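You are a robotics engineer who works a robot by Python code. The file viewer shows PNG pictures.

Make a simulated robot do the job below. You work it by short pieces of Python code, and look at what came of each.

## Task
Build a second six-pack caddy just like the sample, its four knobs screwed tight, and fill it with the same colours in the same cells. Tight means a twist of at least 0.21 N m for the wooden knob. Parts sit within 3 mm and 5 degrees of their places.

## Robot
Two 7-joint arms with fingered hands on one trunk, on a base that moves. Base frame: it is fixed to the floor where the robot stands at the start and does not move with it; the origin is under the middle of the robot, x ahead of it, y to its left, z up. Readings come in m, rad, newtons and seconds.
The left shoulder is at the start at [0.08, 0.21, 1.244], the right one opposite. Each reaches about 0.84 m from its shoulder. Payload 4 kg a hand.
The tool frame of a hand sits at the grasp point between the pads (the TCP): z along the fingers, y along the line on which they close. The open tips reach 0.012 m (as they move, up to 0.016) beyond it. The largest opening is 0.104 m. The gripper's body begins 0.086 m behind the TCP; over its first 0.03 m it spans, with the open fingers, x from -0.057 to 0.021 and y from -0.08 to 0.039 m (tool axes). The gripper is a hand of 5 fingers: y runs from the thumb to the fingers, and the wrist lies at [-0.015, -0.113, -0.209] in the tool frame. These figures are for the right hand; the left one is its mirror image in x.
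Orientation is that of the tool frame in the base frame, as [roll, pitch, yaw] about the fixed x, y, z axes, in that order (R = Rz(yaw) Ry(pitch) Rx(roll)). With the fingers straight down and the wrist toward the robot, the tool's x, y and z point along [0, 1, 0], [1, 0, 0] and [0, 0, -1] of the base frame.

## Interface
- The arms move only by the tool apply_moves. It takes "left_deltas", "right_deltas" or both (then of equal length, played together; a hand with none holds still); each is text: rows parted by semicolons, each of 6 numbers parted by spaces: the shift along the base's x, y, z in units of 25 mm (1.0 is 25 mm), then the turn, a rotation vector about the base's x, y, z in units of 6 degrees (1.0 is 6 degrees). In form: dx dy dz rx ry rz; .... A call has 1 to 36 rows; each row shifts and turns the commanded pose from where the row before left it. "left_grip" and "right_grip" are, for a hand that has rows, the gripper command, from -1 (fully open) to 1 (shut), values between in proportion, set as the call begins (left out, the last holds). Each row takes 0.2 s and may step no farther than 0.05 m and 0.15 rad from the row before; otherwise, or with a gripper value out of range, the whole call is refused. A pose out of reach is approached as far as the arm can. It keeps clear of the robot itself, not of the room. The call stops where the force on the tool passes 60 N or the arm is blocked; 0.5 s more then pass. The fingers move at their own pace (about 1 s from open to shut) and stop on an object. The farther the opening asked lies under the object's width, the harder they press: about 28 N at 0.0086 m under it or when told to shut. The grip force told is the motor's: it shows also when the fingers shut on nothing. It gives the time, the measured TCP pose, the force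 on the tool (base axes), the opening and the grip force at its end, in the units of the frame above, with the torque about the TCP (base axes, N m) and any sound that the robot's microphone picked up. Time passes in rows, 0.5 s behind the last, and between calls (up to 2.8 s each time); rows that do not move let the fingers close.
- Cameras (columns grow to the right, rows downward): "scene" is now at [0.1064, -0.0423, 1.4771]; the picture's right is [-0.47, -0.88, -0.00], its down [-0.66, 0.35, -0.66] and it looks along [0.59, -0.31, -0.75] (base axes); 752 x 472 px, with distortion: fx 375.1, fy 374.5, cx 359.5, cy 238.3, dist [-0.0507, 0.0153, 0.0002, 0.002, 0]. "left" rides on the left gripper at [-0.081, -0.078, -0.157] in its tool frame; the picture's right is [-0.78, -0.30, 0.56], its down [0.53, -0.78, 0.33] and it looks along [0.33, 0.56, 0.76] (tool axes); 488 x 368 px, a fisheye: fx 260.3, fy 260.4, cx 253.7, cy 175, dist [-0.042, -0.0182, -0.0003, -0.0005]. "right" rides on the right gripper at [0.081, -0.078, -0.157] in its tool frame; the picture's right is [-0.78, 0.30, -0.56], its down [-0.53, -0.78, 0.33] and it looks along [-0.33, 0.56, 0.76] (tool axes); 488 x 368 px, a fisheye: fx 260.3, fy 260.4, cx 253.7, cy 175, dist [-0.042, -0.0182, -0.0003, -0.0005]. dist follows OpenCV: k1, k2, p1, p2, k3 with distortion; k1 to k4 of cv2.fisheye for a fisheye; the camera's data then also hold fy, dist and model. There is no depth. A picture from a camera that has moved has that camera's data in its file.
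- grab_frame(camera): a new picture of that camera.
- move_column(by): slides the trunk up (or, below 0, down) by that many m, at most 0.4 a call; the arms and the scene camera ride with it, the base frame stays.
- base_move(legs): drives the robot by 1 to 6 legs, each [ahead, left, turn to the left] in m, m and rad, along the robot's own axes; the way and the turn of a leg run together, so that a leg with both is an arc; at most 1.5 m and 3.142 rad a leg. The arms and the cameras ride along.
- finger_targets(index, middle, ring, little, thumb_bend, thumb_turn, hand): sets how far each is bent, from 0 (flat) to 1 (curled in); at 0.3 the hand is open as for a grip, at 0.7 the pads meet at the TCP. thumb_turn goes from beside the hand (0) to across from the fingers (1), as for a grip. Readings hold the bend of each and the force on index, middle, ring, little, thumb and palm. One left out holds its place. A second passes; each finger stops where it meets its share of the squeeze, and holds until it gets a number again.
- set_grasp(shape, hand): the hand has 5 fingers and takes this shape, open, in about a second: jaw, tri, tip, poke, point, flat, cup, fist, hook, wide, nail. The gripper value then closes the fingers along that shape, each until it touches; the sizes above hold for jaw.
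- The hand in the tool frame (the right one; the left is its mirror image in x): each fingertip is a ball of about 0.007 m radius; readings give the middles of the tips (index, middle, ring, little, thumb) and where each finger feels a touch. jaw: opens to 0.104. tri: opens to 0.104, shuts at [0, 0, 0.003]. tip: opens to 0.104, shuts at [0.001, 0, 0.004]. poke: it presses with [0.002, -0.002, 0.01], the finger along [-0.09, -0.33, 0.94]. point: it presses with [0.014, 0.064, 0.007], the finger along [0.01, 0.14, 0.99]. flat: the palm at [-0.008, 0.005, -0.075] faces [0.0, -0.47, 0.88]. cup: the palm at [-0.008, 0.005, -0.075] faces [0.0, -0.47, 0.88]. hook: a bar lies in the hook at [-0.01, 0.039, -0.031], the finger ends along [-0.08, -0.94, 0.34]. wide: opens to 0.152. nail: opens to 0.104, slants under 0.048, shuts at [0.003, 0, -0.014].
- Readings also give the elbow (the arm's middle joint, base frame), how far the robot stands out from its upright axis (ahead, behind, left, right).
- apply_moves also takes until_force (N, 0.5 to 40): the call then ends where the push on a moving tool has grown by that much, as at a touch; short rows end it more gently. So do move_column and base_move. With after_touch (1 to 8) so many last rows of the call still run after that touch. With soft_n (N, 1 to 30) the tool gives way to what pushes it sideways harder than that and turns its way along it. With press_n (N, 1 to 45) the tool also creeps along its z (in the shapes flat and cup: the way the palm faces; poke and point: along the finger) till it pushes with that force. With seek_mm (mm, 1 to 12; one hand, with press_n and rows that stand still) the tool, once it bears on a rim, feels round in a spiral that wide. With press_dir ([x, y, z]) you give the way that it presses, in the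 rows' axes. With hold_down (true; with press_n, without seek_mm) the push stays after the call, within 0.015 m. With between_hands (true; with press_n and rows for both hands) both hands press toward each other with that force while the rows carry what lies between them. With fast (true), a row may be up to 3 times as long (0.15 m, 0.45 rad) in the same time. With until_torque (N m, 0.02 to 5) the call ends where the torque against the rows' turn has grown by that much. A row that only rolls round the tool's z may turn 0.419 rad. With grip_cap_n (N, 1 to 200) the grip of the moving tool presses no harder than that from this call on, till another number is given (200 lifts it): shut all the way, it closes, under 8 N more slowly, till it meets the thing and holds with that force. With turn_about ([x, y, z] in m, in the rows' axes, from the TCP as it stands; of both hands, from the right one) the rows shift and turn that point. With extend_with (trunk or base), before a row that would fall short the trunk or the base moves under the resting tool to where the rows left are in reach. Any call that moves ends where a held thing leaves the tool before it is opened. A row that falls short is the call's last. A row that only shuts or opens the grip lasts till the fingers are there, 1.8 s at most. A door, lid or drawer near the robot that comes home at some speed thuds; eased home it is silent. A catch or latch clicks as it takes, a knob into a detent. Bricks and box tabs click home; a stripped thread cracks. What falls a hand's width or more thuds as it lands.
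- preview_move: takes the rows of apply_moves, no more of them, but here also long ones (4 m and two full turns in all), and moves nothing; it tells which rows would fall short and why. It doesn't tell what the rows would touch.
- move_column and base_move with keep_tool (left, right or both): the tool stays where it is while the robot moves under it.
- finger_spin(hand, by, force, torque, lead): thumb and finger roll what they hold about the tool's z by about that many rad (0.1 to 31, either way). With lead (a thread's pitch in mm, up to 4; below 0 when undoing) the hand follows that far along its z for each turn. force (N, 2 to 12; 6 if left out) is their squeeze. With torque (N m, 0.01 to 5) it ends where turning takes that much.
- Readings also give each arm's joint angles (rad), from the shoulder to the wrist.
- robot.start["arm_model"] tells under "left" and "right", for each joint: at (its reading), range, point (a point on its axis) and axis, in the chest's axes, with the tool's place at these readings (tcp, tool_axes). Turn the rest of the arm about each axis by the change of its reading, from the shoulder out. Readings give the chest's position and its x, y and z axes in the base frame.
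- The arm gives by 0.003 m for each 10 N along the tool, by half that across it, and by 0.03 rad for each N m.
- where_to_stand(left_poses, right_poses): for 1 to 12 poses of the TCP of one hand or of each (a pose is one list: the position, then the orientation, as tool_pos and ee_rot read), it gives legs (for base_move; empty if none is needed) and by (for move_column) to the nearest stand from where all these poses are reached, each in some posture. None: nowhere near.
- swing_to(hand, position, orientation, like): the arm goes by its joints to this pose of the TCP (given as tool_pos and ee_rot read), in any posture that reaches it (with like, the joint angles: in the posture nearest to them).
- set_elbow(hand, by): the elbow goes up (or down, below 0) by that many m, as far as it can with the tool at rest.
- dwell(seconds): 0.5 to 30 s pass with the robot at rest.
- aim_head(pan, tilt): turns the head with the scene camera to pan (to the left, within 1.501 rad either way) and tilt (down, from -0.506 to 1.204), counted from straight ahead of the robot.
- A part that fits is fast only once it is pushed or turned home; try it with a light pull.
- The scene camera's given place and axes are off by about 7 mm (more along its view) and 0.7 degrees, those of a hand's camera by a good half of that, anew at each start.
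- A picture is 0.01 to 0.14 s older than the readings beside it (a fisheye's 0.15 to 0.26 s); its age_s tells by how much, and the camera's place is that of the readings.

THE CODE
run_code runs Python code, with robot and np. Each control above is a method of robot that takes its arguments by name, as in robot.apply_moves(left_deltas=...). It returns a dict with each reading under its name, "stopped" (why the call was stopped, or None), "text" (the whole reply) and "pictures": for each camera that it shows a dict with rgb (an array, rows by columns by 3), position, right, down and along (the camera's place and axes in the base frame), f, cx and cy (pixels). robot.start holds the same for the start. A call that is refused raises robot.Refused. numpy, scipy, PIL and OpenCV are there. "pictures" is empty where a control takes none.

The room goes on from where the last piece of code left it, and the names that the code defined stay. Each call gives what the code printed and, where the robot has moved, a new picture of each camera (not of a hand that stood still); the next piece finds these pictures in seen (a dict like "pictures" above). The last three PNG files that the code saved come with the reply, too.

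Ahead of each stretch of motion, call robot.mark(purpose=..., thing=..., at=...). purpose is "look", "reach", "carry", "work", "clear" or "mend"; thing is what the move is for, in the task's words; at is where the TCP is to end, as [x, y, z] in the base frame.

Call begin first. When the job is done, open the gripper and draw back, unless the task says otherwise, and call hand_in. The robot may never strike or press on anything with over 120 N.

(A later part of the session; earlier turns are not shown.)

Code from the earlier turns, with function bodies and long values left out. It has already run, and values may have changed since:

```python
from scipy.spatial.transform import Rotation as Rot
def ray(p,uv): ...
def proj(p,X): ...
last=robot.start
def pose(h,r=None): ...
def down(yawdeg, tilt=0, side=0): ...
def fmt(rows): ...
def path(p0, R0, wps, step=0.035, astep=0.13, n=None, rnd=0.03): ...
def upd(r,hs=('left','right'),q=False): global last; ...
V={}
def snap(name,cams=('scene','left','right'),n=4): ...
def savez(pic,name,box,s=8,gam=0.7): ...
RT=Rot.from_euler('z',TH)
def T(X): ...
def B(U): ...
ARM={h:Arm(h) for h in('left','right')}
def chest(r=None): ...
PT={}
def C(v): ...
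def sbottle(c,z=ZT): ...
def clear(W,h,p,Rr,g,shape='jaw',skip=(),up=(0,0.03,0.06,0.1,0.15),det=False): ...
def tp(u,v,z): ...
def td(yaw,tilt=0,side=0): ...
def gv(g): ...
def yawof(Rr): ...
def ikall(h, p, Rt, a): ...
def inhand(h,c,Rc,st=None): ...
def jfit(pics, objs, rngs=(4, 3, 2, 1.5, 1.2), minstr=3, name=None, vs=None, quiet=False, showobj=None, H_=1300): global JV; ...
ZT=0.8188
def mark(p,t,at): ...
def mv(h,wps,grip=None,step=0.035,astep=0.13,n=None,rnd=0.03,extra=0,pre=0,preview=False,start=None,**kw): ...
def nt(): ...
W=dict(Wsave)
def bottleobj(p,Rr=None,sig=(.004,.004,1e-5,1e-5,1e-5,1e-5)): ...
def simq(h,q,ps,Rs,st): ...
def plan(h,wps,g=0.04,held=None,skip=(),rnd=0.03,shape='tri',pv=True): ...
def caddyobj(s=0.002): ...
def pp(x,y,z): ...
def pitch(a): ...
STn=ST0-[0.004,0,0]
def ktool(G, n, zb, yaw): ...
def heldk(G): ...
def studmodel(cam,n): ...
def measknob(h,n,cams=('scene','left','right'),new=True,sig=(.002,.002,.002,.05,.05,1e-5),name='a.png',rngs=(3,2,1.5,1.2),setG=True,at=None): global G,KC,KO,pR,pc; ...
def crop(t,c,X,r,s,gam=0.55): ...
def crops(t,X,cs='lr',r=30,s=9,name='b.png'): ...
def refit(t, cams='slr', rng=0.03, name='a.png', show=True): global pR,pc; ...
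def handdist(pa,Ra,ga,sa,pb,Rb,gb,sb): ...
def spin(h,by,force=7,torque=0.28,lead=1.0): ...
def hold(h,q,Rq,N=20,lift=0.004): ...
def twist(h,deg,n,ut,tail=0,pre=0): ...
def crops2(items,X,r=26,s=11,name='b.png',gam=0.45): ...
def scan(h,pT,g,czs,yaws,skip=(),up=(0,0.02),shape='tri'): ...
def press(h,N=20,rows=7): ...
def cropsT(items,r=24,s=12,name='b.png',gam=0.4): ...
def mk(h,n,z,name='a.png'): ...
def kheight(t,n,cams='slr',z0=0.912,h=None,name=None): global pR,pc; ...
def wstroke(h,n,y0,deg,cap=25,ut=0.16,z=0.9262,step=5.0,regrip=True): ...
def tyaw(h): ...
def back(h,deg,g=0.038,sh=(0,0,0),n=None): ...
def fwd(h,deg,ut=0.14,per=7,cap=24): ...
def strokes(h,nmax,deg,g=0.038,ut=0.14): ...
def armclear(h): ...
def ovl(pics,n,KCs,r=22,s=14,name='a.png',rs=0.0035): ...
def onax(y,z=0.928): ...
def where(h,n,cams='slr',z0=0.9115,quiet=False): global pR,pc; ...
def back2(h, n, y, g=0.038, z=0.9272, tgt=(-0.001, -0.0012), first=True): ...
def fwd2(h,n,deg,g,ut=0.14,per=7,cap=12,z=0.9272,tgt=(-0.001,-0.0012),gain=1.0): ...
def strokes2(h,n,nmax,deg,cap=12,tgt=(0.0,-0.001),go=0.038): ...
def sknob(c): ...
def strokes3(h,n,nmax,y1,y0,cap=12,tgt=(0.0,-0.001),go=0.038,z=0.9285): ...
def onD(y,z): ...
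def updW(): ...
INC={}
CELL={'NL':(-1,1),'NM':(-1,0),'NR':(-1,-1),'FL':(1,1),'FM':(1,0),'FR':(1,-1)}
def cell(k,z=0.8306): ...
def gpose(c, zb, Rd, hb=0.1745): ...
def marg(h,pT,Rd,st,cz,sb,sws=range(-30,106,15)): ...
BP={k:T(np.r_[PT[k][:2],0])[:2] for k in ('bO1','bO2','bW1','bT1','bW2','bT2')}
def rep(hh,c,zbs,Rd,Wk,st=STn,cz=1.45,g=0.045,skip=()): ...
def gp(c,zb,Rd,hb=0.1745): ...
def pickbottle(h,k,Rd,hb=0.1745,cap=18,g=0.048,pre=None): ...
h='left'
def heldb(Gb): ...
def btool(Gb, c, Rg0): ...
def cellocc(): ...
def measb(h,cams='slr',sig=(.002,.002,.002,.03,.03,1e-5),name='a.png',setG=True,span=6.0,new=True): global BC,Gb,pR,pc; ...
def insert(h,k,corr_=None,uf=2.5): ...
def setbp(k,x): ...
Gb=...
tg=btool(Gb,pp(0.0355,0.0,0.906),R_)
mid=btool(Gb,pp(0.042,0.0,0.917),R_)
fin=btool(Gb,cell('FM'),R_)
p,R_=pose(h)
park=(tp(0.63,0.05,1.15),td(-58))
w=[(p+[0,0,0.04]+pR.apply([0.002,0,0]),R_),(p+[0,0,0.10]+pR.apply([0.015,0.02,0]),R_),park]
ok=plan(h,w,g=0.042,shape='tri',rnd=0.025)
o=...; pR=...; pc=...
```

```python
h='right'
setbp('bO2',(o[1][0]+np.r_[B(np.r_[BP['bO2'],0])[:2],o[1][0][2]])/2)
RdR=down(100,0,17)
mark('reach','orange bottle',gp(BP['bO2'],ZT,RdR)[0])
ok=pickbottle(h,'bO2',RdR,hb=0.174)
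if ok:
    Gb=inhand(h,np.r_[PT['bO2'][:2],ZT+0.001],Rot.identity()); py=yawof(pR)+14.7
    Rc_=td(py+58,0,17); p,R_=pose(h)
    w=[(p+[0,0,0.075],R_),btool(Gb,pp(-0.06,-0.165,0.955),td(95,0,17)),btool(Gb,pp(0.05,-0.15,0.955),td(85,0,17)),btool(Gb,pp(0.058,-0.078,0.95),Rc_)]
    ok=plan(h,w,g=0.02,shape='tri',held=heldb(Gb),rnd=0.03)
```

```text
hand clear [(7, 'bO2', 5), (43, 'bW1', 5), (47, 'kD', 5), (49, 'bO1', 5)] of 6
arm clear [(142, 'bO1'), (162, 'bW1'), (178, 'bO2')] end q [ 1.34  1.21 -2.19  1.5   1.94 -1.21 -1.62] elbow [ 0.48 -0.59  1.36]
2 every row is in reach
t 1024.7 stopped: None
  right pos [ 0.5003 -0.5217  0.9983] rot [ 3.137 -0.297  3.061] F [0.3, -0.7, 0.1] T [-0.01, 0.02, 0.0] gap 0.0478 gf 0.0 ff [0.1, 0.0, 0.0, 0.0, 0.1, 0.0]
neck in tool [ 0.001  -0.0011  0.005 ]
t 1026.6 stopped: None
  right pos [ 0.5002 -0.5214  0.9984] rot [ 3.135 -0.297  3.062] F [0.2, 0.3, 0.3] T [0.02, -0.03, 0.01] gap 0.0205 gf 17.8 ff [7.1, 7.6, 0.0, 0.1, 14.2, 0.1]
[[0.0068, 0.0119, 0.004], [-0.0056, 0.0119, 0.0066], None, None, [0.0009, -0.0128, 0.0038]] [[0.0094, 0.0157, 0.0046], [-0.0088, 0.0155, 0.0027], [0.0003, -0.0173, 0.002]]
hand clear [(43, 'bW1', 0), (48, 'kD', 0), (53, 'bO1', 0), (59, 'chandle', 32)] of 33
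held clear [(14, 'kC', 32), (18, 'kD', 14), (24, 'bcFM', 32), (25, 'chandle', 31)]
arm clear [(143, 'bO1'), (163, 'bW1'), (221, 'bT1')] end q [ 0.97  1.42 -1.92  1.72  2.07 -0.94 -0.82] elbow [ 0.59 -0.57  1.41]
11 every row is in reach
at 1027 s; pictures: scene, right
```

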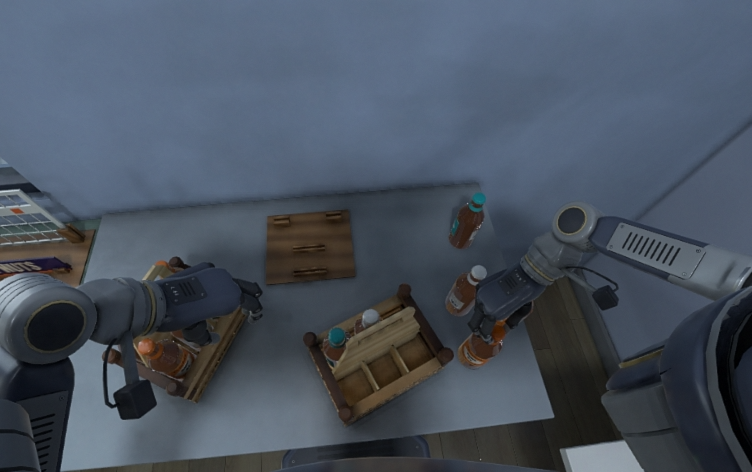

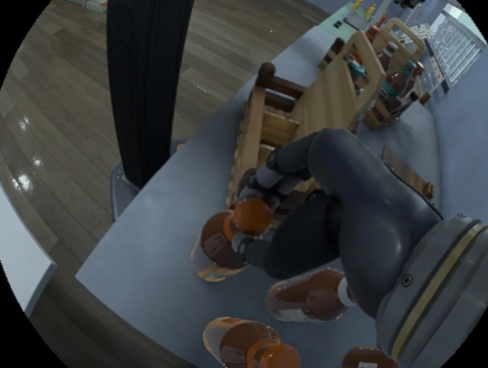

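```python
if ok:
    mark('carry','orange bottle',btool(Gb,cell('FR'),Rc_)[0])
    r=mv(h,w,step=0.026,rnd=0.03,extra=1)
    print(r['right_joint angles'],r['right_elbow'],r.get('right_touch'),np.round(r[h+'_fingertips'],4)[[0,1,4]].tolist(),[l for l in r['text'].split('\n') if 'reach' in l])
    t=measb(h,cams='slr',sig=(.0012,.0012,.0015,.03,.03,1e-5),span=7)
```

```text
t 1030.3 stopped: None
  right pos [ 0.6367 -0.3911  1.128 ] rot [-3.136 -0.303  2.715] F [0.4, -0.5, -4.2] T [0.04, -0.06, -0.04] gap 0.0192 gf 18.0 ff [7.2, 7.1, 0.0, 0.1, 13.9, 0.1]
[0.96, 1.408, -1.909, 1.73, 2.051, -0.946, -0.803] [0.4255, -0.698, 1.4082] [[0.0067, 0.0122, 0.0032], [-0.0072, 0.0121, 0.0075], None, None, [0.0007, -0.0129, 0.003]] [[0.0077, 0.0153, 0.0042], [-0.0098, 0.0145, 0.0039], [0.0003, -0.0173, 0.002]] []
coarse [(1527.6, -0.4, 1.4), (1522.6, 0.2, 1.7), (1521.8, -0.1, 1.4), (1521.4, 0.5, 1.7)]
 obj 0 dx [-0.4 -0.5 -1.2  0.  -0.4  0. ] sd [0.6 0.6 0.8 0.2 0.2 0. ] [('s', 46, 0.4), ('l', 48, 0.42), ('r', 57, 0.55)]
 obj 1 dx [-0.5 -0.   0.  -0.   0.  -0. ] sd [0.7 0.6 0.  0.  0.  0.1] [('s', 774, 0.33), ('l', 740, 0.27), ('r', 756, 0.55)]
bottom in plate [ 0.0521 -0.0798] z 0.9483 lean (plate x,y deg) [1.7 0.8] neck in tool [ 0.0004 -0.0016  0.0051] plate [ 0.5676 -0.3222  0.8306] 7.29
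at 1030 s; pictures: scene, right, a.png
```

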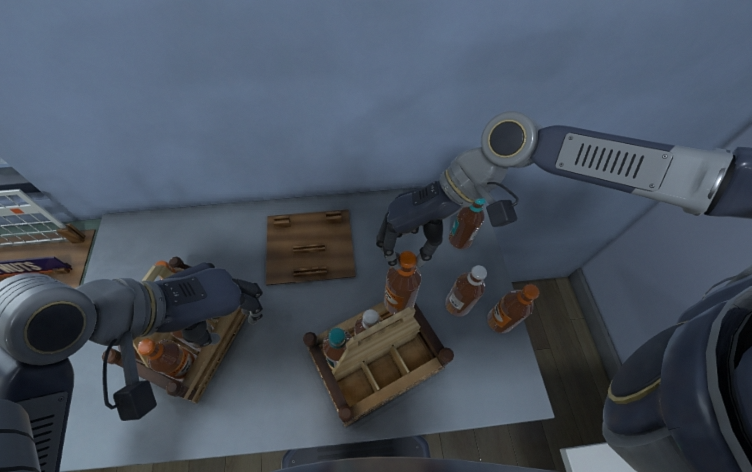

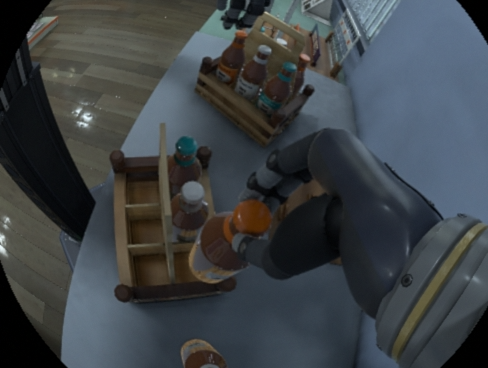

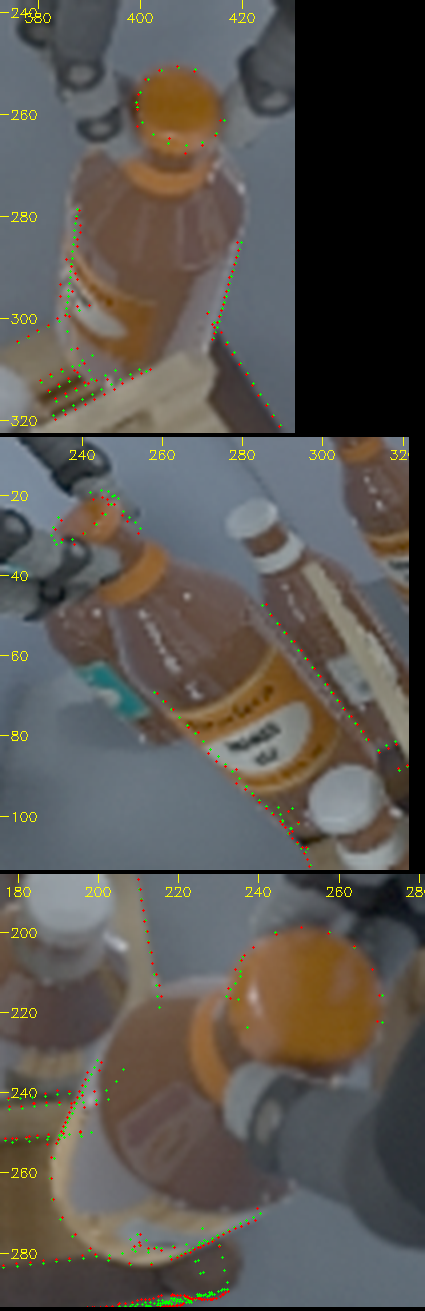

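```python
p,R_=pose(h)
tg=btool(Gb,pp(0.036,-0.0685,0.919),R_); mid=btool(Gb,pp(0.040,-0.070,0.940),R_)
ok=plan(h,[mid,tg],g=0.02,shape='tri',held=heldb(Gb),rnd=0.008)
fin=btool(Gb,cell('FR'),R_); print(clear(W,h,T(fin[0]),RT.inv()*fin[1],0.04,'tri',det=True,up=(0,0.03,0.06)),clear(W,h,T(fin[0]),RT.inv()*fin[1],0.02,'tri',det=True,up=(0,0.03,0.06)))
if ok:
    r=mv(h,[mid,tg],step=0.011,astep=0.03,extra=1,rnd=0.008)
    t=measb(h,cams='slr',sig=(.001,.001,.001,.015,.015,1e-5),span=0)
```

```text
hand clear [(26, 'chandle', 5), (76, 'bcFM', 5), (118, 'bcFL', 5), (149, 'kB', 5)] of 6
held clear [(4, 'chandle', 5), (8, 'kC', 2), (10, 'bcFM', 5), (12, 'cp8', 5)]
arm clear [(210, 'chandle'), (242, 'bW1'), (266, 'bO1')] end q [ 1.03  1.34 -2.    1.77  1.98 -0.87 -0.85] elbow [ 0.57 -0.57  1.39]
2 every row is in reach
[(13, 'bcFM'), (18, 'chandle'), (61, 'kC'), (76, 'bcFL')] [(17, 'bcFM'), (18, 'chandle'), (61, 'kC'), (80, 'bcFL')]
t 1032.0 stopped: None
  right pos [ 0.6141 -0.3845  1.098 ] rot [ 3.114 -0.277  2.716] F [0.1, -0.5, -5.4] T [-0.02, -0.01, 0.01] gap 0.0192 gf 17.3 ff [6.8, 8.1, 0.0, 0.0, 14.4, 0.0]
 obj 0 dx [ 0.6  0.3  0.1 -0.   0.3  0. ] sd [0.5 0.6 0.7 0.2 0.2 0. ] [('s', 34, 0.35), ('l', 23, 0.53), ('r', 41, 0.29)]
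 obj 1 dx [-0.1  0.5 -0.   0.   0.  -0. ] sd [0.7 0.6 0.  0.  0.  0.1] [('s', 760, 0.32), ('l', 727, 0.3), ('r', 694, 0.45)]
bottom in plate [ 0.0374 -0.0682] z 0.9182 lean (plate x,y deg) [-0.3 -0.1] neck in tool [-0.0001 -0.0013  0.0049] plate [ 0.5675 -0.3217  0.8306] 7.26
at 1032 s; pictures: scene, right, a.png
```

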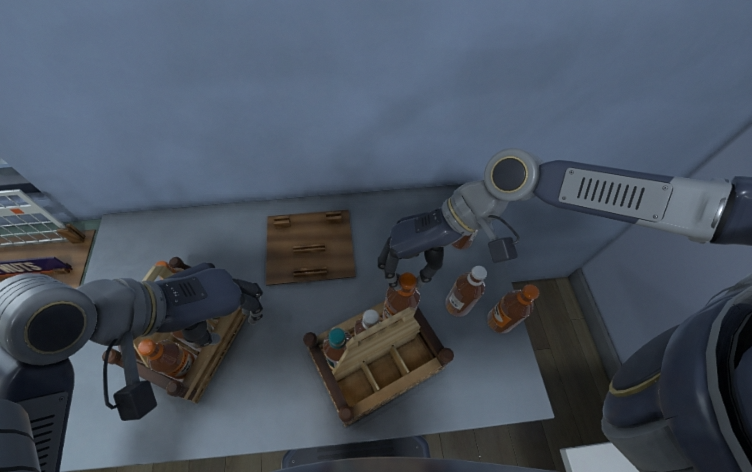

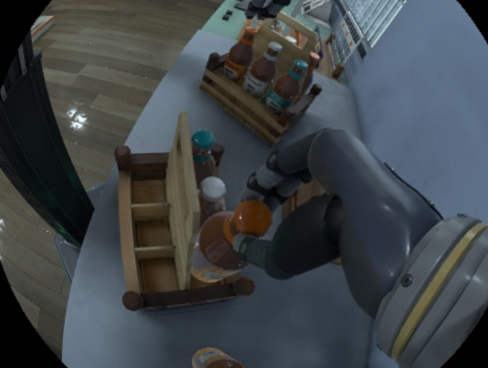

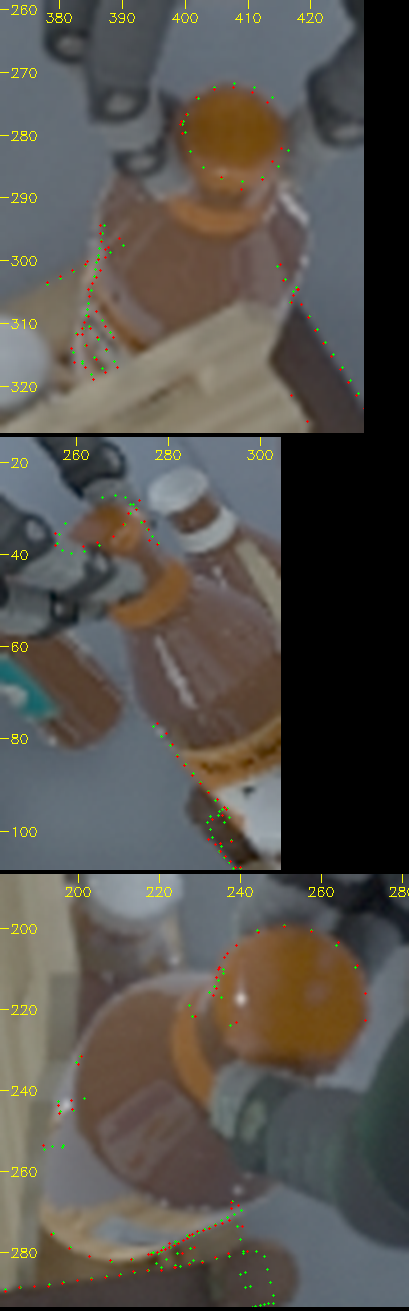

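```python
rest=insert(h,'FR',corr_=(-0.0018,0.0))
```

```text
t 1036.4 stopped: stopped in row 20 (right hand): the force on the tool changed by as much as was asked; the commanded pose now lies on the row's line, as far along as the tool got
  right pos [ 0.6122 -0.3848  1.0121] rot [ 3.115 -0.28   2.715] F [-1.7, 0.0, -1.2] T [0.01, -0.07, -0.01] gap 0.0174 gf 17.8 ff [8.4, 8.6, 0.0, 0.0, 15.5, 0.0]
went 0.0859 of 0.0876 [[0.0069, 0.0112, 0.0027], [-0.0056, 0.0119, 0.0109], None, None, [0.0001, -0.0142, 0.003]] []
at 1036 s; pictures: scene, right
```

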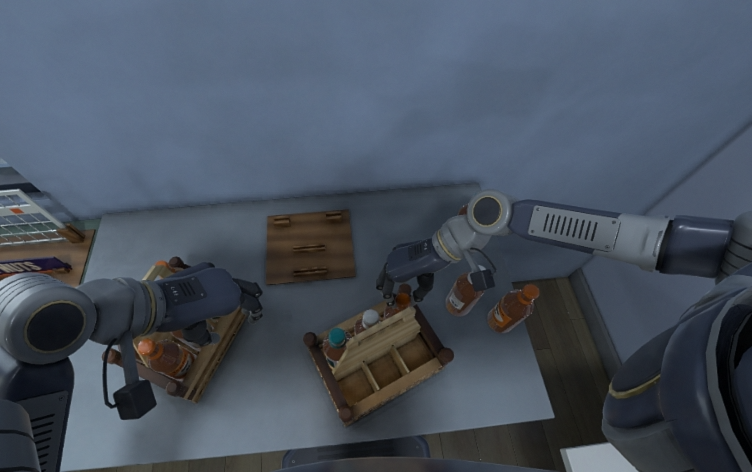

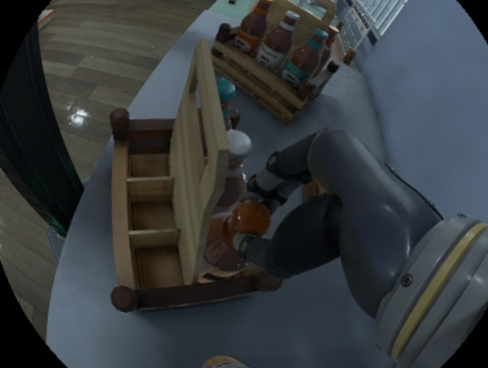

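```python
mark('clear','orange bottle',pose(h)[0]+[0,0,0.06])
r=upd(robot.apply_moves(right_deltas=fmt([np.zeros(6)]),right_grip=gv(0.04)),(h,))
INC['FR']='orange'; updW(); py=yawof(pR)+14.7
W2={k:f for k,f in W.items() if k[0] in 'ck' or k.startswith('bc')}
for k in ('NR','NM','NL'):
    for y in (75,90,105,120):
        print(k,y,[(sd,)+clear(W2,h,gpose(T(cell(k)),0.8306,down(py+y,0,sd),0.172),down(py+y,0,sd),0.042,'tri',up=(0,0.03,0.06,0.1),det=True)[0] for sd in (-35,-40,-45,-50)])
    W2['bc'+k]=sbottle(T(cell(k))[:2],0.8306)
for du in (-0.14,-0.17,-0.20):
  for dv in (0,-0.06):
      st=STn+[du,dv,0]; s='%.2f %.2f'%(du,dv); cz=1.45
      for k,y in (('NR',105),('NM',95),('NL',90)):
          Rd=down(py+y,0,-45); s+=' | '+k+' '+'/'.join('%.2f@%s'%marg(h,gpose(T(cell(k)),zb,Rd),Rd,st,cz,1) for zb in (0.8306,0.93))
      for b,ys in (('bT1',(50,70,90)),('bW1',(100,)),('bO1',(100,))):
          s+=' | '+b+' '+'/'.join('%.2f'%marg(h,gpose(BP[b],ZT,down(y,0,-45)),down(y,0,-45),st,cz,1)[0] for y in ys)
      print(s)
for b in ('bT1','bW1','bO1'):
    print(b,[(y,)+clear(W,h,gpose(BP[b],ZT,down(y,0,-45),0.172),down(y,0,-45),0.048,'tri',skip=(b,),up=(0,0.03),det=True)[0] for y in (50,70,90,110,130)])
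```

```text
t 1037.8 stopped: None
  right pos [ 0.6121 -0.3849  1.0116] rot [ 3.115 -0.28   2.715] F [-0.4, -0.4, -1.1] T [-0.01, -0.01, 0.01] gap 0.041 gf 0.0 ff [0.1, 0.0, 0.0, 0.0, 0.0, 0.0]
NR 75 [(-35, 2, 'chandle'), (-40, 7, 'chandle'), (-45, 9, 'chandle'), (-50, 10, 'chandle')]
NR 90 [(-35, 8, 'chandle'), (-40, 12, 'chandle'), (-45, 16, 'chandle'), (-50, 17, 'chandle')]
NR 105 [(-35, 9, 'chandle'), (-40, 13, 'chandle'), (-45, 18, 'chandle'), (-50, 23, 'chandle')]
NR 120 [(-35, 10, 'chandle'), (-40, 14, 'chandle'), (-45, 18, 'chandle'), (-50, 18, 'chandle')]
NM 75 [(-35, 2, 'chandle'), (-40, 7, 'chandle'), (-45, 9, 'chandle'), (-50, 10, 'chandle')]
NM 90 [(-35, 8, 'chandle'), (-40, 12, 'chandle'), (-45, 15, 'bcNR'), (-50, 15, 'bcNR')]
NM 105 [(-35, 8, 'bcNR'), (-40, 8, 'bcNR'), (-45, 7, 'bcNR'), (-50, 7, 'bcNR')]
NM 120 [(-35, 5, 'bcNR'), (-40, 3, 'bcNR'), (-45, 1, 'bcNR'), (-50, 0, 'bcNR')]
NL 75 [(-35, 8, 'chandle'), (-40, 13, 'chandle'), (-45, 18, 'chandle'), (-50, 19, 'bcNM')]
NL 90 [(-35, 9, 'chandle'), (-40, 13, 'chandle'), (-45, 15, 'bcNM'), (-50, 15, 'bcNM')]
NL 105 [(-35, 8, 'bcNM'), (-40, 8, 'bcNM'), (-45, 7, 'bcNM'), (-50, 7, 'bcNM')]
NL 120 [(-35, 5, 'bcNM'), (-40, 3, 'bcNM'), (-45, 1, 'bcNM'), (-50, 0, 'bcNM')]
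-0.14 0.00 | NR 0.39@60/0.49@90 | NM 0.33@75/0.48@75 | NL 0.21@60/0.39@60 | bT1 0.80/0.61/-0.01 | bW1 0.46 | bO1 0.29
-0.14 -0.06 | NR 0.52@60/0.61@75 | NM 0.38@45/0.55@60 | NL 0.29@60/0.49@45 | bT1 0.86/0.74/0.37 | bW1 0.56 | bO1 0.35
-0.17 0.00 | NR 0.41@45/0.57@75 | NM 0.45@60/0.57@75 | NL 0.35@45/0.52@60 | bT1 0.60/0.36/-9.00 | bW1 0.44 | bO1 0.28
-0.17 -0.06 | NR 0.52@45/0.71@75 | NM 0.54@45/0.67@60 | NL 0.45@45/0.60@30 | bT1 0.68/0.53/-9.00 | bW1 0.57 | bO1 0.41
-0.20 0.00 | NR 0.39@45/0.65@60 | NM 0.59@60/0.66@75 | NL 0.52@45/0.64@60 | bT1 0.34/-9.00/-9.00 | bW1 0.41 | bO1 0.27
-0.20 -0.06 | NR 0.51@45/0.78@60 | NM 0.70@45/0.76@60 | NL 0.66@30/0.69@0 | bT1 0.44/0.21/-9.00 | bW1 0.54 | bO1 0.40
bT1 [(50, 23, 'bW1'), (70, 27, 'bO1'), (90, 42, 'bO1'), (110, 90, 'bW1'), (130, 90, 'bW1')]
bW1 [(50, 49, 'bO1'), (70, 39, 'bO1'), (90, 29, 'bO1'), (110, 28, 'bO1'), (130, 30, 'bO1')]
bO1 [(50, 27, 'bW1'), (70, 36, 'bW1'), (90, 45, 'bW1'), (110, 56, 'bW1'), (130, 66, 'bW1')]
at 1038 s; pictures: scene, right
```

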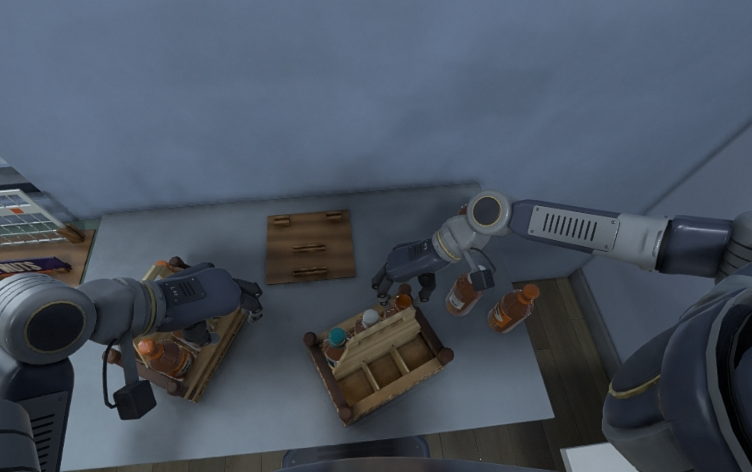

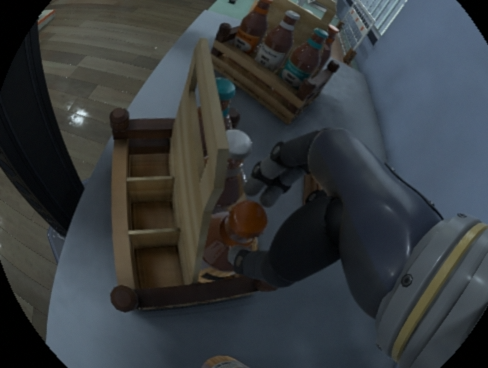

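```python
kk=[k for k in V if k.endswith('r') and abs(V[k]['state']['t']-981.8)<0.3][0]; pr_=C(kk); ps_=C(kk[:-1]+'s')
savez(pr_,'a.png',(0,160,120,368),4); savez(ps_,'b.png',(520,400,680,472),6)
def tri2(obs):
    A=np.zeros((3,3));b=np.zeros(3)
    for pic,uv in obs:
        d=ray(pic,np.array(uv,float)); d/=np.linalg.norm(d); M=np.eye(3)-np.outer(d,d); A+=M; b+=M@pic['position']
    X=np.linalg.solve(A,b); return X,[(proj(pic,X)-uv).round(1) for pic,uv in obs]
X,e=tri2([(pr_,(68,272)),(ps_,(563,449))]); print(T(X),e)
print(last['robot x, y, heading'],last['stands out'],STn)
```

```text
[ 0.41   -0.5409  0.7702] [array([-0.9,  0. ]), array([-1. , -0.5])]
[0.316, -0.1883, -0.259] [0.435, 0.27, 0.412, 0.52] [ 0.3585 -0.0963  0.    ]
at 1038 s; pictures: a.png, b.png
```

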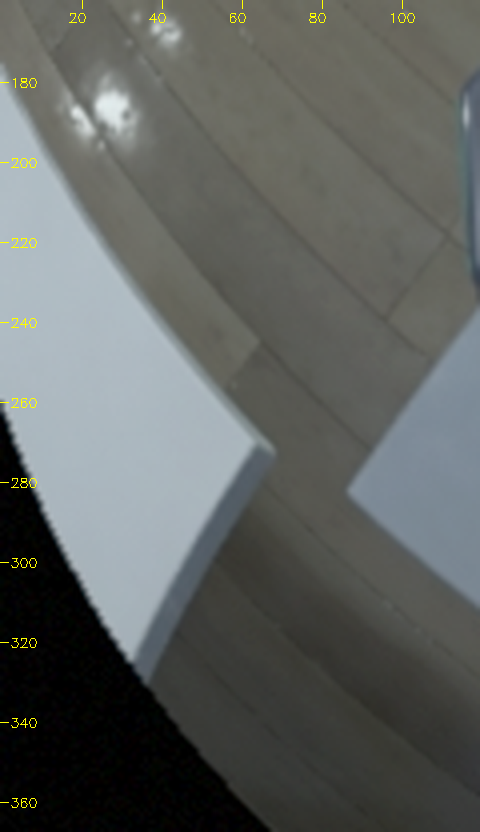

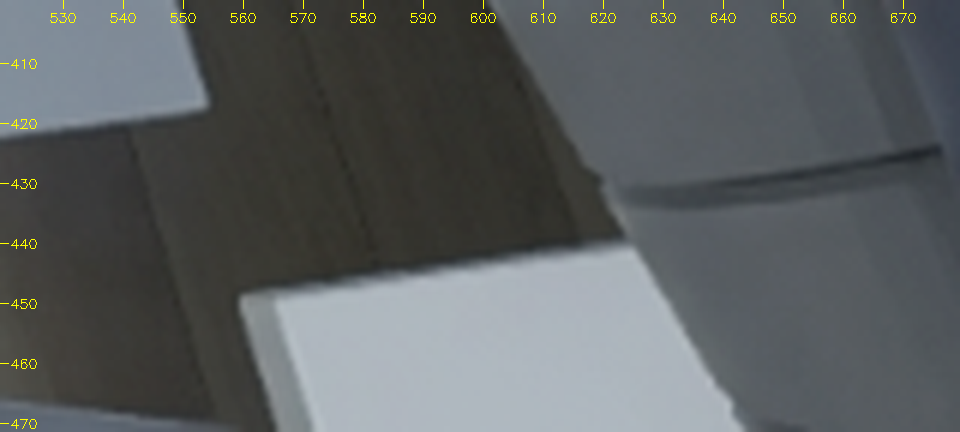

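```python
p,R_=pose(h)
RdT=down(62,0,-45); hv=gp(BP['bT1'],ZT+0.055,RdT,0.172)
print([(hb,clear(W,h,gpose(BP['bT1'],ZT,RdT,hb),RdT,0.048,'tri',up=(0,0.01,0.02,0.03,0.05),det=True)[:2]) for hb in (0.168,0.172,0.176)])
w=[(p+[0,0,0.045]+pR.apply([0.004,0,0]),R_),(tp(0.76,-0.27,1.115),td(74,0,-8)),(hv[0]+[0,0,0.035]+B(np.array([-0.03,0.03,0]))-B(np.zeros(3)),td(64,0,-40)),hv]
ok=plan(h,w,g=0.046,shape='tri',rnd=0.025)
```

```text
[(0.168, [(7, 'bT1'), (29, 'bW1')]), (0.172, [(7, 'bT1'), (32, 'bW1')]), (0.176, [(7, 'bT1'), (35, 'bW1')])]
hand clear [(6, 'bcFR', 1), (13, 'bcFM', 0), (18, 'chandle', 0), (28, 'bT1', 38)] of 39
arm clear [(146, 'chandle'), (155, 'bW1'), (159, 'bO1')] end q [ 1.33  1.12 -2.03  1.5   0.79 -0.16 -0.69] elbow [ 0.48 -0.58  1.33]
13 every row is in reach
at 1038 s; pictures: scene
```

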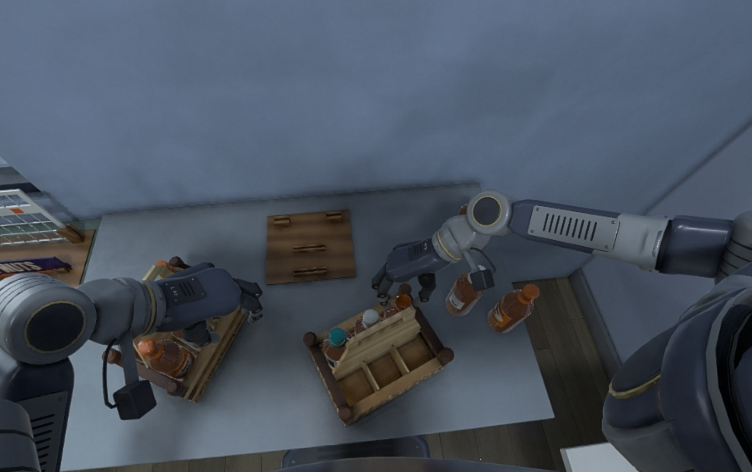

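```python
def fake(du,dv,dz=0):
    st=dict(last); st['chest position']=list(np.array(last['chest position'])+B(np.array([du,dv,dz]))-B(np.zeros(3))); return st
def simw(h,q,p0,R0,wps,st,name=''):
    ps,Rs=path(p0,R0,wps,0.012,0.045,None,0.02); A=ARM[h]; ms=[]; qs=[]; err=0; c,Rc=chest(st)
    for p_,r_ in zip(ps,Rs):
        q,E=simq(h,q,[p_],[r_],st); qs.append(q); ms.append(np.minimum(q-A.rng[:,0],A.rng[:,1]-q)); err=max(err,np.linalg.norm(c+Rc@A.fk(q)[0]-p_))
    ms=np.array(ms); qs=np.array(qs); i,j=np.unravel_index(ms.argmin(),ms.shape)
    print('%-10s min margin %.2f (j%d) err %.1f mm, min|q6| %.2f, max step %.2f, end q'%(name,ms.min(),j+1,err*1e3,np.abs(qs[:,5]).min(),np.abs(np.diff(qs,axis=0)).max()),q.round(2),'elbow',E[-1].round(2))
    return q,wps[-1][0],wps[-1][1]
def seq(du,dv,ypick=62,sd=-45):
    RdT=down(ypick,0,sd); hv=gp(BP['bT1'],ZT+0.055,RdT,0.172)
    q,p0,R0=simw(h,last['right_joint angles'],*pose(h),w[:-1]+[hv],last,'to hover')
    for f in np.linspace(0,1,20): q,E=simq(h,q,[p0],[R0],fake(du*f,dv*f))
    st=fake(du,dv); print('after base',q.round(2),E[-1].round(2))
    cT=lambda x,y: T(pp(x,y,0))[:2]
    q,p0,R0=simw(h,q,p0,R0,[gp(BP['bT1'],ZT,RdT,0.172)],st,'pick T')
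    for k,y,nb,yp in (('NR',108,'bW1',100),('NM',90,'bO1',100),('NL',85,None,None)):
        Rd=down(py+y,0,sd); cx=T(cell(k))
        if k=='NR': ws=[(p0+[0,0,0.06],R0),gp(np.array([0.83,-0.33]),0.95,down(80,0,sd),0.172),gp(cT(0.0,-0.15),0.95,down(110,0,sd),0.172),gp(cT(-0.05,-0.13),0.95,Rd,0.172),gp(cx,0.94,Rd,0.172)]
        else: ws=[(p0+[0,0,0.12],R0),gp(cT(-0.12,-0.14),0.95,Rd,0.172),gp(cT(-0.11,CELL[k][1]*0.068),0.93,Rd,0.172),gp(cx,0.92,Rd,0.172)]
        q,p0,R0=simw(h,q,p0,R0,ws,st,'to '+k)
        q,p0,R0=simw(h,q,p0,R0,[gp(cx,0.8306,Rd,0.172)],st,'in '+k)
        if nb:
            Rp=down(yp,0,sd)
            q,p0,R0=simw(h,q,p0,R0,[(p0+[0,0,0.05],R0),gp(cT(-0.08,-0.17),0.89,Rd,0.172),gp(BP[nb],ZT+0.05,Rp,0.172),gp(BP[nb],ZT,Rp,0.172)],st,'pick '+nb)
seq(-0.18,-0.05)
```

```text
to hover   min margin 0.45 (j3) err 0.0 mm, min|q6| 0.16, max step 0.07, end q [ 1.33  1.12 -2.03  1.5   0.79 -0.16 -0.69] elbow [ 0.48 -0.58  1.33]
after base [ 0.46  1.39 -2.47  0.75  1.22  0.19 -0.17] [ 0.52 -0.5   1.41]
pick T     min margin 0.02 (j3) err 0.0 mm, min|q6| 0.19, max step 0.05, end q [ 0.37  1.23 -2.54  0.52  1.19  0.29 -0.08] elbow [ 0.52 -0.47  1.37]
to NR      min margin 0.00 (j3) err 9.4 mm, min|q6| 0.14, max step 0.06, end q [ 0.68  1.74 -2.51  1.63  0.46  0.63 -0.26] elbow [ 0.47 -0.55  1.52]
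in NR      min margin 0.00 (j3) err 1.8 mm, min|q6| 0.62, max step 0.04, end q [ 0.63  1.4  -2.57  1.34  0.41  0.64 -0.38] elbow [ 0.49 -0.54  1.42]
pick bW1   min margin 0.00 (j3) err 6.6 mm, min|q6| 0.53, max step 0.03, end q [ 0.83  1.3  -2.45  1.09  0.43  0.58 -0.2 ] elbow [ 0.44 -0.58  1.39]
to NM      min margin 0.10 (j3) err 0.0 mm, min|q6| 0.00, max step 0.05, end q [ 0.83  1.37 -2.25  1.87  0.44 -0.05 -0.33] elbow [ 0.44 -0.59  1.41]
in NM      min margin 0.24 (j3) err 0.0 mm, min|q6| 0.01, max step 0.04, end q [ 0.83  1.12 -2.32  1.62  0.34  0.04 -0.43] elbow [ 0.43 -0.57  1.33]
pick bO1   min margin 0.02 (j3) err 0.0 mm, min|q6| 0.00, max step 0.04, end q [ 1.03  1.35 -2.55  1.09  0.39  0.76 -0.26] elbow [ 0.4  -0.62  1.4 ]
to NL      min margin 0.02 (j3) err 0.0 mm, min|q6| 0.02, max step 0.06, end q [ 0.81  1.01 -2.08  1.93  0.4  -0.45 -0.48] elbow [ 0.42 -0.56  1.3 ]
in NL      min margin 0.37 (j3) err 0.0 mm, min|q6| 0.26, max step 0.04, end q [ 0.85  0.82 -2.19  1.68  0.26 -0.26 -0.54] elbow [ 0.39 -0.54  1.26]
at 1038 s; pictures: none, as the robot has not moved
```

```python
def seq2(du,dv,sw,ypick=62,sd=-45):
    RdT=down(ypick,0,sd); hv=gp(BP['bT1'],ZT+0.055,RdT,0.172); st=fake(du,dv)
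    sols=[s for s in ikall(h,T(hv[0])-(STn+[du,dv,0])-[0.002,0,1.45],RdT.as_matrix(),np.radians(sw)) if s[1][1]>0]
    q=min(sols,key=lambda s:abs(s[1][4]-1.0))[1]; p0,R0=hv
    q,E=simq(h,q,[p0]*3,[R0]*3,st); print('swivel',sw,q.round(2),E[-1].round(2))
    cT=lambda x,y: T(pp(x,y,0))[:2]
    q,p0,R0=simw(h,q,p0,R0,[gp(BP['bT1'],ZT,RdT,0.172)],st,'pick T')
    for k,y,nb,yp in (('NR',105,'bW1',95),('NM',90,'bO1',90),('NL',85,None,None)):
        Rd=down(py+y,0,sd); cx=T(cell(k))
        if k=='NR': ws=[(p0+[0,0,0.06],R0),gp(np.array([0.83,-0.33]),0.95,down(80,0,sd),0.172),gp(cT(0.0,-0.15),0.95,down(110,0,sd),0.172),gp(cT(-0.05,-0.13),0.95,Rd,0.172),gp(cx,0.94,Rd,0.172)]
        else: ws=[(p0+[0,0,0.12],R0),gp(cT(-0.12,-0.14),0.95,Rd,0.172),gp(cT(-0.11,CELL[k][1]*0.068),0.93,Rd,0.172),gp(cx,0.92,Rd,0.172)]
        q,p0,R0=simw(h,q,p0,R0,ws,st,'to '+k)
        q,p0,R0=simw(h,q,p0,R0,[gp(cx,0.8306,Rd,0.172)],st,'in '+k)
        if nb:
            Rp=down(yp,0,sd)
            q,p0,R0=simw(h,q,p0,R0,[(p0+[0,0,0.05],R0),gp(cT(-0.08,-0.17),0.89,Rd,0.172),gp(BP[nb],ZT+0.05,Rp,0.172),gp(BP[nb],ZT,Rp,0.172)],st,'pick '+nb)
for sw in (30,55): seq2(-0.18,-0.05,sw)
```

```text
swivel 30 [ 0.47  0.79 -0.68  0.75  1.02 -0.56 -1.71] [ 0.43 -0.46  1.23]
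pick T     min margin 0.48 (j4) err 0.0 mm, min|q6| 0.45, max step 0.07, end q [ 0.37  0.8  -0.61  0.52  1.28 -0.45 -2.05] elbow [ 0.44 -0.44  1.23]
to NR      min margin 0.33 (j6) err 0.0 mm, min|q6| 0.45, max step 0.06, end q [ 0.94  0.37 -0.97  1.66  1.27 -1.58 -2.25] elbow [ 0.3  -0.45  1.17]
in NR      min margin 0.43 (j6) err 0.0 mm, min|q6| 1.45, max step 0.04, end q [ 0.97  0.26 -1.01  1.38  1.2  -1.45 -2.57] elbow [ 0.28 -0.42  1.16]
pick bW1   min margin 0.29 (j6) err 0.0 mm, min|q6| 1.10, max step 0.05, end q [ 0.92  0.41 -0.83  1.15  1.26 -1.1  -2.42] elbow [ 0.31 -0.45  1.17]
to NM      min margin 0.13 (j6) err 0.0 mm, min|q6| 1.10, max step 0.10, end q [ 1.41 -0.17 -1.38  1.87  0.75 -1.5  -2.22] elbow [ 0.23 -0.31  1.16]
in NM      min margin 0.45 (j1) err 0.0 mm, min|q6| 1.38, max step 0.04, end q [ 1.31 -0.27 -1.13  1.62  0.73 -1.38 -2.54] elbow [ 0.22 -0.28  1.16]
pick bO1   min margin 0.42 (j1) err 0.0 mm, min|q6| 1.22, max step 0.04, end q [ 1.32  0.39 -0.99  1.22  1.3  -1.22 -2.51] elbow [ 0.26 -0.46  1.17]
to NL      min margin 0.07 (j6) err 0.0 mm, min|q6| 1.22, max step 0.09, end q [ 1.37 -0.78 -1.15  1.93  0.28 -1.48 -2.55] elbow [ 0.19 -0.15  1.24]
in NL      min margin 0.25 (j7) err 0.0 mm, min|q6| 1.30, max step 0.04, end q [ 1.35 -0.7  -0.99  1.68  0.42 -1.3  -2.75] elbow [ 0.2  -0.17  1.23]
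swivel 55 [ 0.59  0.92 -1.17  0.75  1.31 -0.42 -1.58] [ 0.44 -0.5   1.26]
pick T     min margin 0.48 (j4) err 0.0 mm, min|q6| 0.36, max step 0.09, end q [ 0.46  0.86 -1.01  0.52  1.6  -0.36 -2.02] elbow [ 0.45 -0.47  1.25]
to NR      min margin 0.48 (j4) err 0.0 mm, min|q6| 0.36, max step 0.08, end q [ 1.17  0.76 -1.55  1.66  1.63 -1.18 -2.2 ] elbow [ 0.32 -0.56  1.23]
in NR      min margin 0.49 (j7) err 0.0 mm, min|q6| 1.10, max step 0.04, end q [ 1.18  0.6  -1.63  1.38  1.61 -1.1  -2.51] elbow [ 0.3  -0.52  1.21]
pick bW1   min margin 0.44 (j7) err 0.0 mm, min|q6| 0.84, max step 0.04, end q [ 1.14  0.64 -1.42  1.15  1.64 -0.84 -2.38] elbow [ 0.31 -0.53  1.21]
to NM      min margin 0.04 (j1) err 0.0 mm, min|q6| 0.84, max step 0.07, end q [ 1.42  0.33 -1.76  1.87  1.04 -1.1  -1.9 ] elbow [ 0.25 -0.46  1.17]
in NM      min margin 0.32 (j1) err 0.0 mm, min|q6| 0.89, max step 0.04, end q [ 1.55  0.33 -1.98  1.62  1.16 -0.89 -2.16] elbow [ 0.24 -0.46  1.17]
pick bO1   min margin 0.27 (j1) err 0.0 mm, min|q6| 0.89, max step 0.03, end q [ 1.47  0.57 -1.4   1.22  1.56 -1.03 -2.48] elbow [ 0.25 -0.52  1.2 ]
to NL      min margin 0.00 (j1) err 13.2 mm, min|q6| 0.83, max step 0.07, end q [ 1.8   0.15 -2.29  1.93  0.68 -1.02 -1.7 ] elbow [ 0.23 -0.41  1.16]
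in NL      min margin 0.07 (j1) err 0.0 mm, min|q6| 0.72, max step 0.04, end q [ 1.77  0.23 -2.37  1.68  0.83 -0.72 -1.88] elbow [ 0.22 -0.44  1.16]
at 1038 s; pictures: none, as the robot has not moved
```

```python
if ok:
    mark('reach','teal bottle',gp(BP['bT1'],ZT,RdT,0.172)[0])
    r=mv(h,w,grip=gv(0.044),rnd=0.025)
    print(r['right_joint angles'],r['right_elbow'],[l for l in r['text'].split('\n') if 'reach' in l])
    # how far to lower the elbow: test swivels through the drive
    q0=np.array(r['right_joint angles']); p0,R0=pose(h)
    for sw in (20,35,50):
        sols=[s for s in ikall(h,T(p0)-STn-[0.002,0,1.45],(RT.inv()*R0).as_matrix(),np.radians(sw)) if s[1][1]>0 and s[1][5]<0]
        q=sols[0][1]; z0=1.45+sols[0][2][2]
        for f in np.linspace(0,1,20): q,E=simq(h,q,[p0],[R0],fake(-0.18*f,-0.05*f))
        print(sw,'elbow z now %.3f'%z0,sols[0][1].round(2),'after',q.round(2),E[-1].round(2))
```

```text
t 1041.0 stopped: None
  right pos [ 0.7665 -0.6378  1.0486] rot [-3.141  0.785  2.401] F [-0.8, -0.8, -0.1] T [-0.01, -0.02, 0.01] gap 0.0441 gf 0.0 ff [0.0, 0.1, 0.0, 0.0, 0.0, 0.0]
[1.339, 1.115, -2.037, 1.522, 0.763, -0.171, -0.67] [0.3166, -0.6817, 1.3261] []
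20 elbow z now 1.162 [ 1.35  0.31 -1.1   1.52  0.9  -0.88 -1.81] after [ 0.55  0.85 -0.94  0.76  1.16 -0.5  -1.64] [ 0.43 -0.49  1.24]
35 elbow z now 1.183 [ 1.49  0.49 -1.42  1.52  0.99 -0.73 -1.67] after [ 0.59  0.9  -1.11  0.76  1.27 -0.44 -1.6 ] [ 0.44 -0.5   1.26]
50 elbow z now 1.215 [ 1.51  0.66 -1.63  1.52  1.06 -0.58 -1.51] after [ 0.61  0.94 -1.25  0.76  1.36 -0.4  -1.56] [ 0.44 -0.51  1.27]
at 1041 s; pictures: scene, right
```

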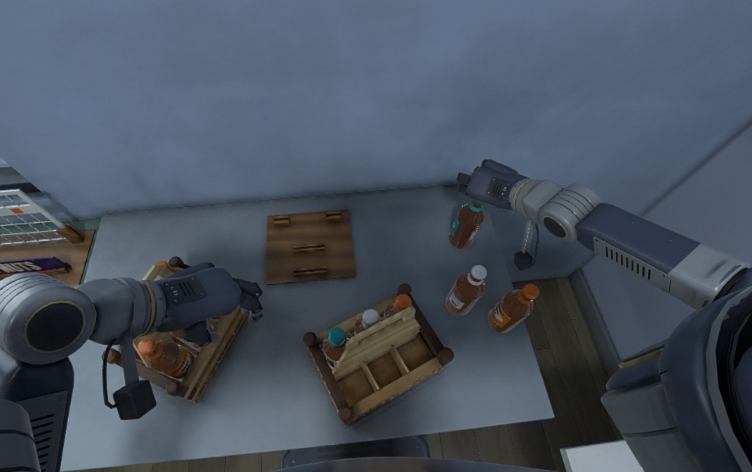

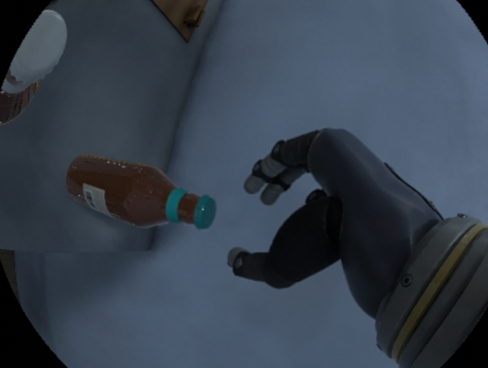

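```python
r=upd(robot.set_elbow(hand='right',by=-0.13),(h,)); print(r['right_joint angles'],r['right_elbow'],armclear('right'))
if not r['stopped']:
    r=upd(robot.base_move(legs=[[-0.18,-0.05,0.0]],keep_tool='right'))
    print(r['right_joint angles'],r['right_elbow'],r['robot x, y, heading'],r['chest position'],armclear('right'))
    STn=np.r_[T(np.array(r['chest position']))[:2]-[0.002,0],0]; print(STn)
    t=nt(); snap(t)
    o=jfit([C(t+c) for c in 'slr'],[caddyobj(0.004)]+[bottleobj(np.r_[PT[k][:2],ZT+0.001]) for k in ('bT1','bW1','bO1')]+cellocc(),name='a.png',showobj=[0,1],rngs=(4,3,2,1.5,1.2),minstr=2)
    print(o[0][0],yawof(o[0][1]),pc,yawof(pR),[(T(x[0])[:2].round(4),BP[k].round(4)) for k,x in zip(('bT1','bW1','bO1'),o[1:])])
```

```text
t 1042.6 stopped: None
  right pos [ 0.7665 -0.6369  1.0485] rot [-3.141  0.785  2.401] F [0.5, -0.4, 0.4] T [0.02, 0.01, 0.0] gap 0.0441 gf 0.0 ff [0.1, 0.0, 0.0, 0.0, 0.0, 0.0]
[1.497, 0.579, -1.546, 1.52, 1.016, -0.641, -1.566] [0.2917, -0.5676, 1.1998] [(155, 'bO1'), (167, 'bW1'), (216, 'bT1')]
t 1047.1 stopped: None
  left pos [ 0.4365 -0.1133  1.1503] rot [-3.139  0.004  0.301] F [-0.6, 0.6, 0.0] T [-0.02, 0.0, 0.02] gap 0.0425 gf 0.1 ff [0.1, 0.1, 0.0, 0.0, 0.0, 0.1]
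  right pos [ 0.7694 -0.6375  1.0465] rot [-3.14   0.785  2.403] F [0.2, -0.1, -0.4] T [-0.02, 0.01, -0.01] gap 0.0441 gf 0.0 ff [0.0, 0.0, 0.0, 0.0, 0.0, 0.0]
[0.604, 0.909, -1.166, 0.78, 1.278, -0.426, -1.555] [0.2962, -0.6041, 1.2609] [0.1346, -0.192, -0.254] [0.1373, -0.1914, 1.4493] [(157, 'bO1'), (165, 'bW1'), (213, 'bT1')]
[ 0.1794 -0.1503  0.    ]
 obj 0 dx [ 2.1 -2.  -0.   0.   0.   0.1] sd [0.7 0.6 0.  0.  0.  0.1] [('s', 886, 0.33), ('l', 860, 0.3)]
 obj 1 dx [ 0.9 -0.8 -0.   0.  -0.  -0. ] sd [1.  0.9 0.  0.  0.  0. ] [('s', 67, 0.42), ('l', 51, 0.27), ('r', 54, 0.36)]
 obj 2 dx [ 0.3 -0.6 -0.   0.  -0.   0. ] sd [0.7 0.7 0.  0.  0.  0. ] [('s', 70, 0.23), ('l', 58, 0.18), ('r', 11, 0.27)]
 obj 3 dx [ 1.8 -1.5 -0.  -0.   0.  -0. ] sd [0.9 1.  0.  0.  0.  0. ] [('s', 72, 0.44), ('l', 69, 0.28)]
[ 0.5698 -0.3234  0.8306] 7.352543401208035 [ 0.5675 -0.3217  0.8306] 7.2644941838413475 [(array([ 0.9072, -0.4243]), array([ 0.9062, -0.4237])), (array([ 0.7339, -0.3761]), array([ 0.7335, -0.3756])), (array([ 0.6838, -0.4648]), array([ 0.6817, -0.4638]))]
at 1047 s; pictures: scene, right, left, a.png
```

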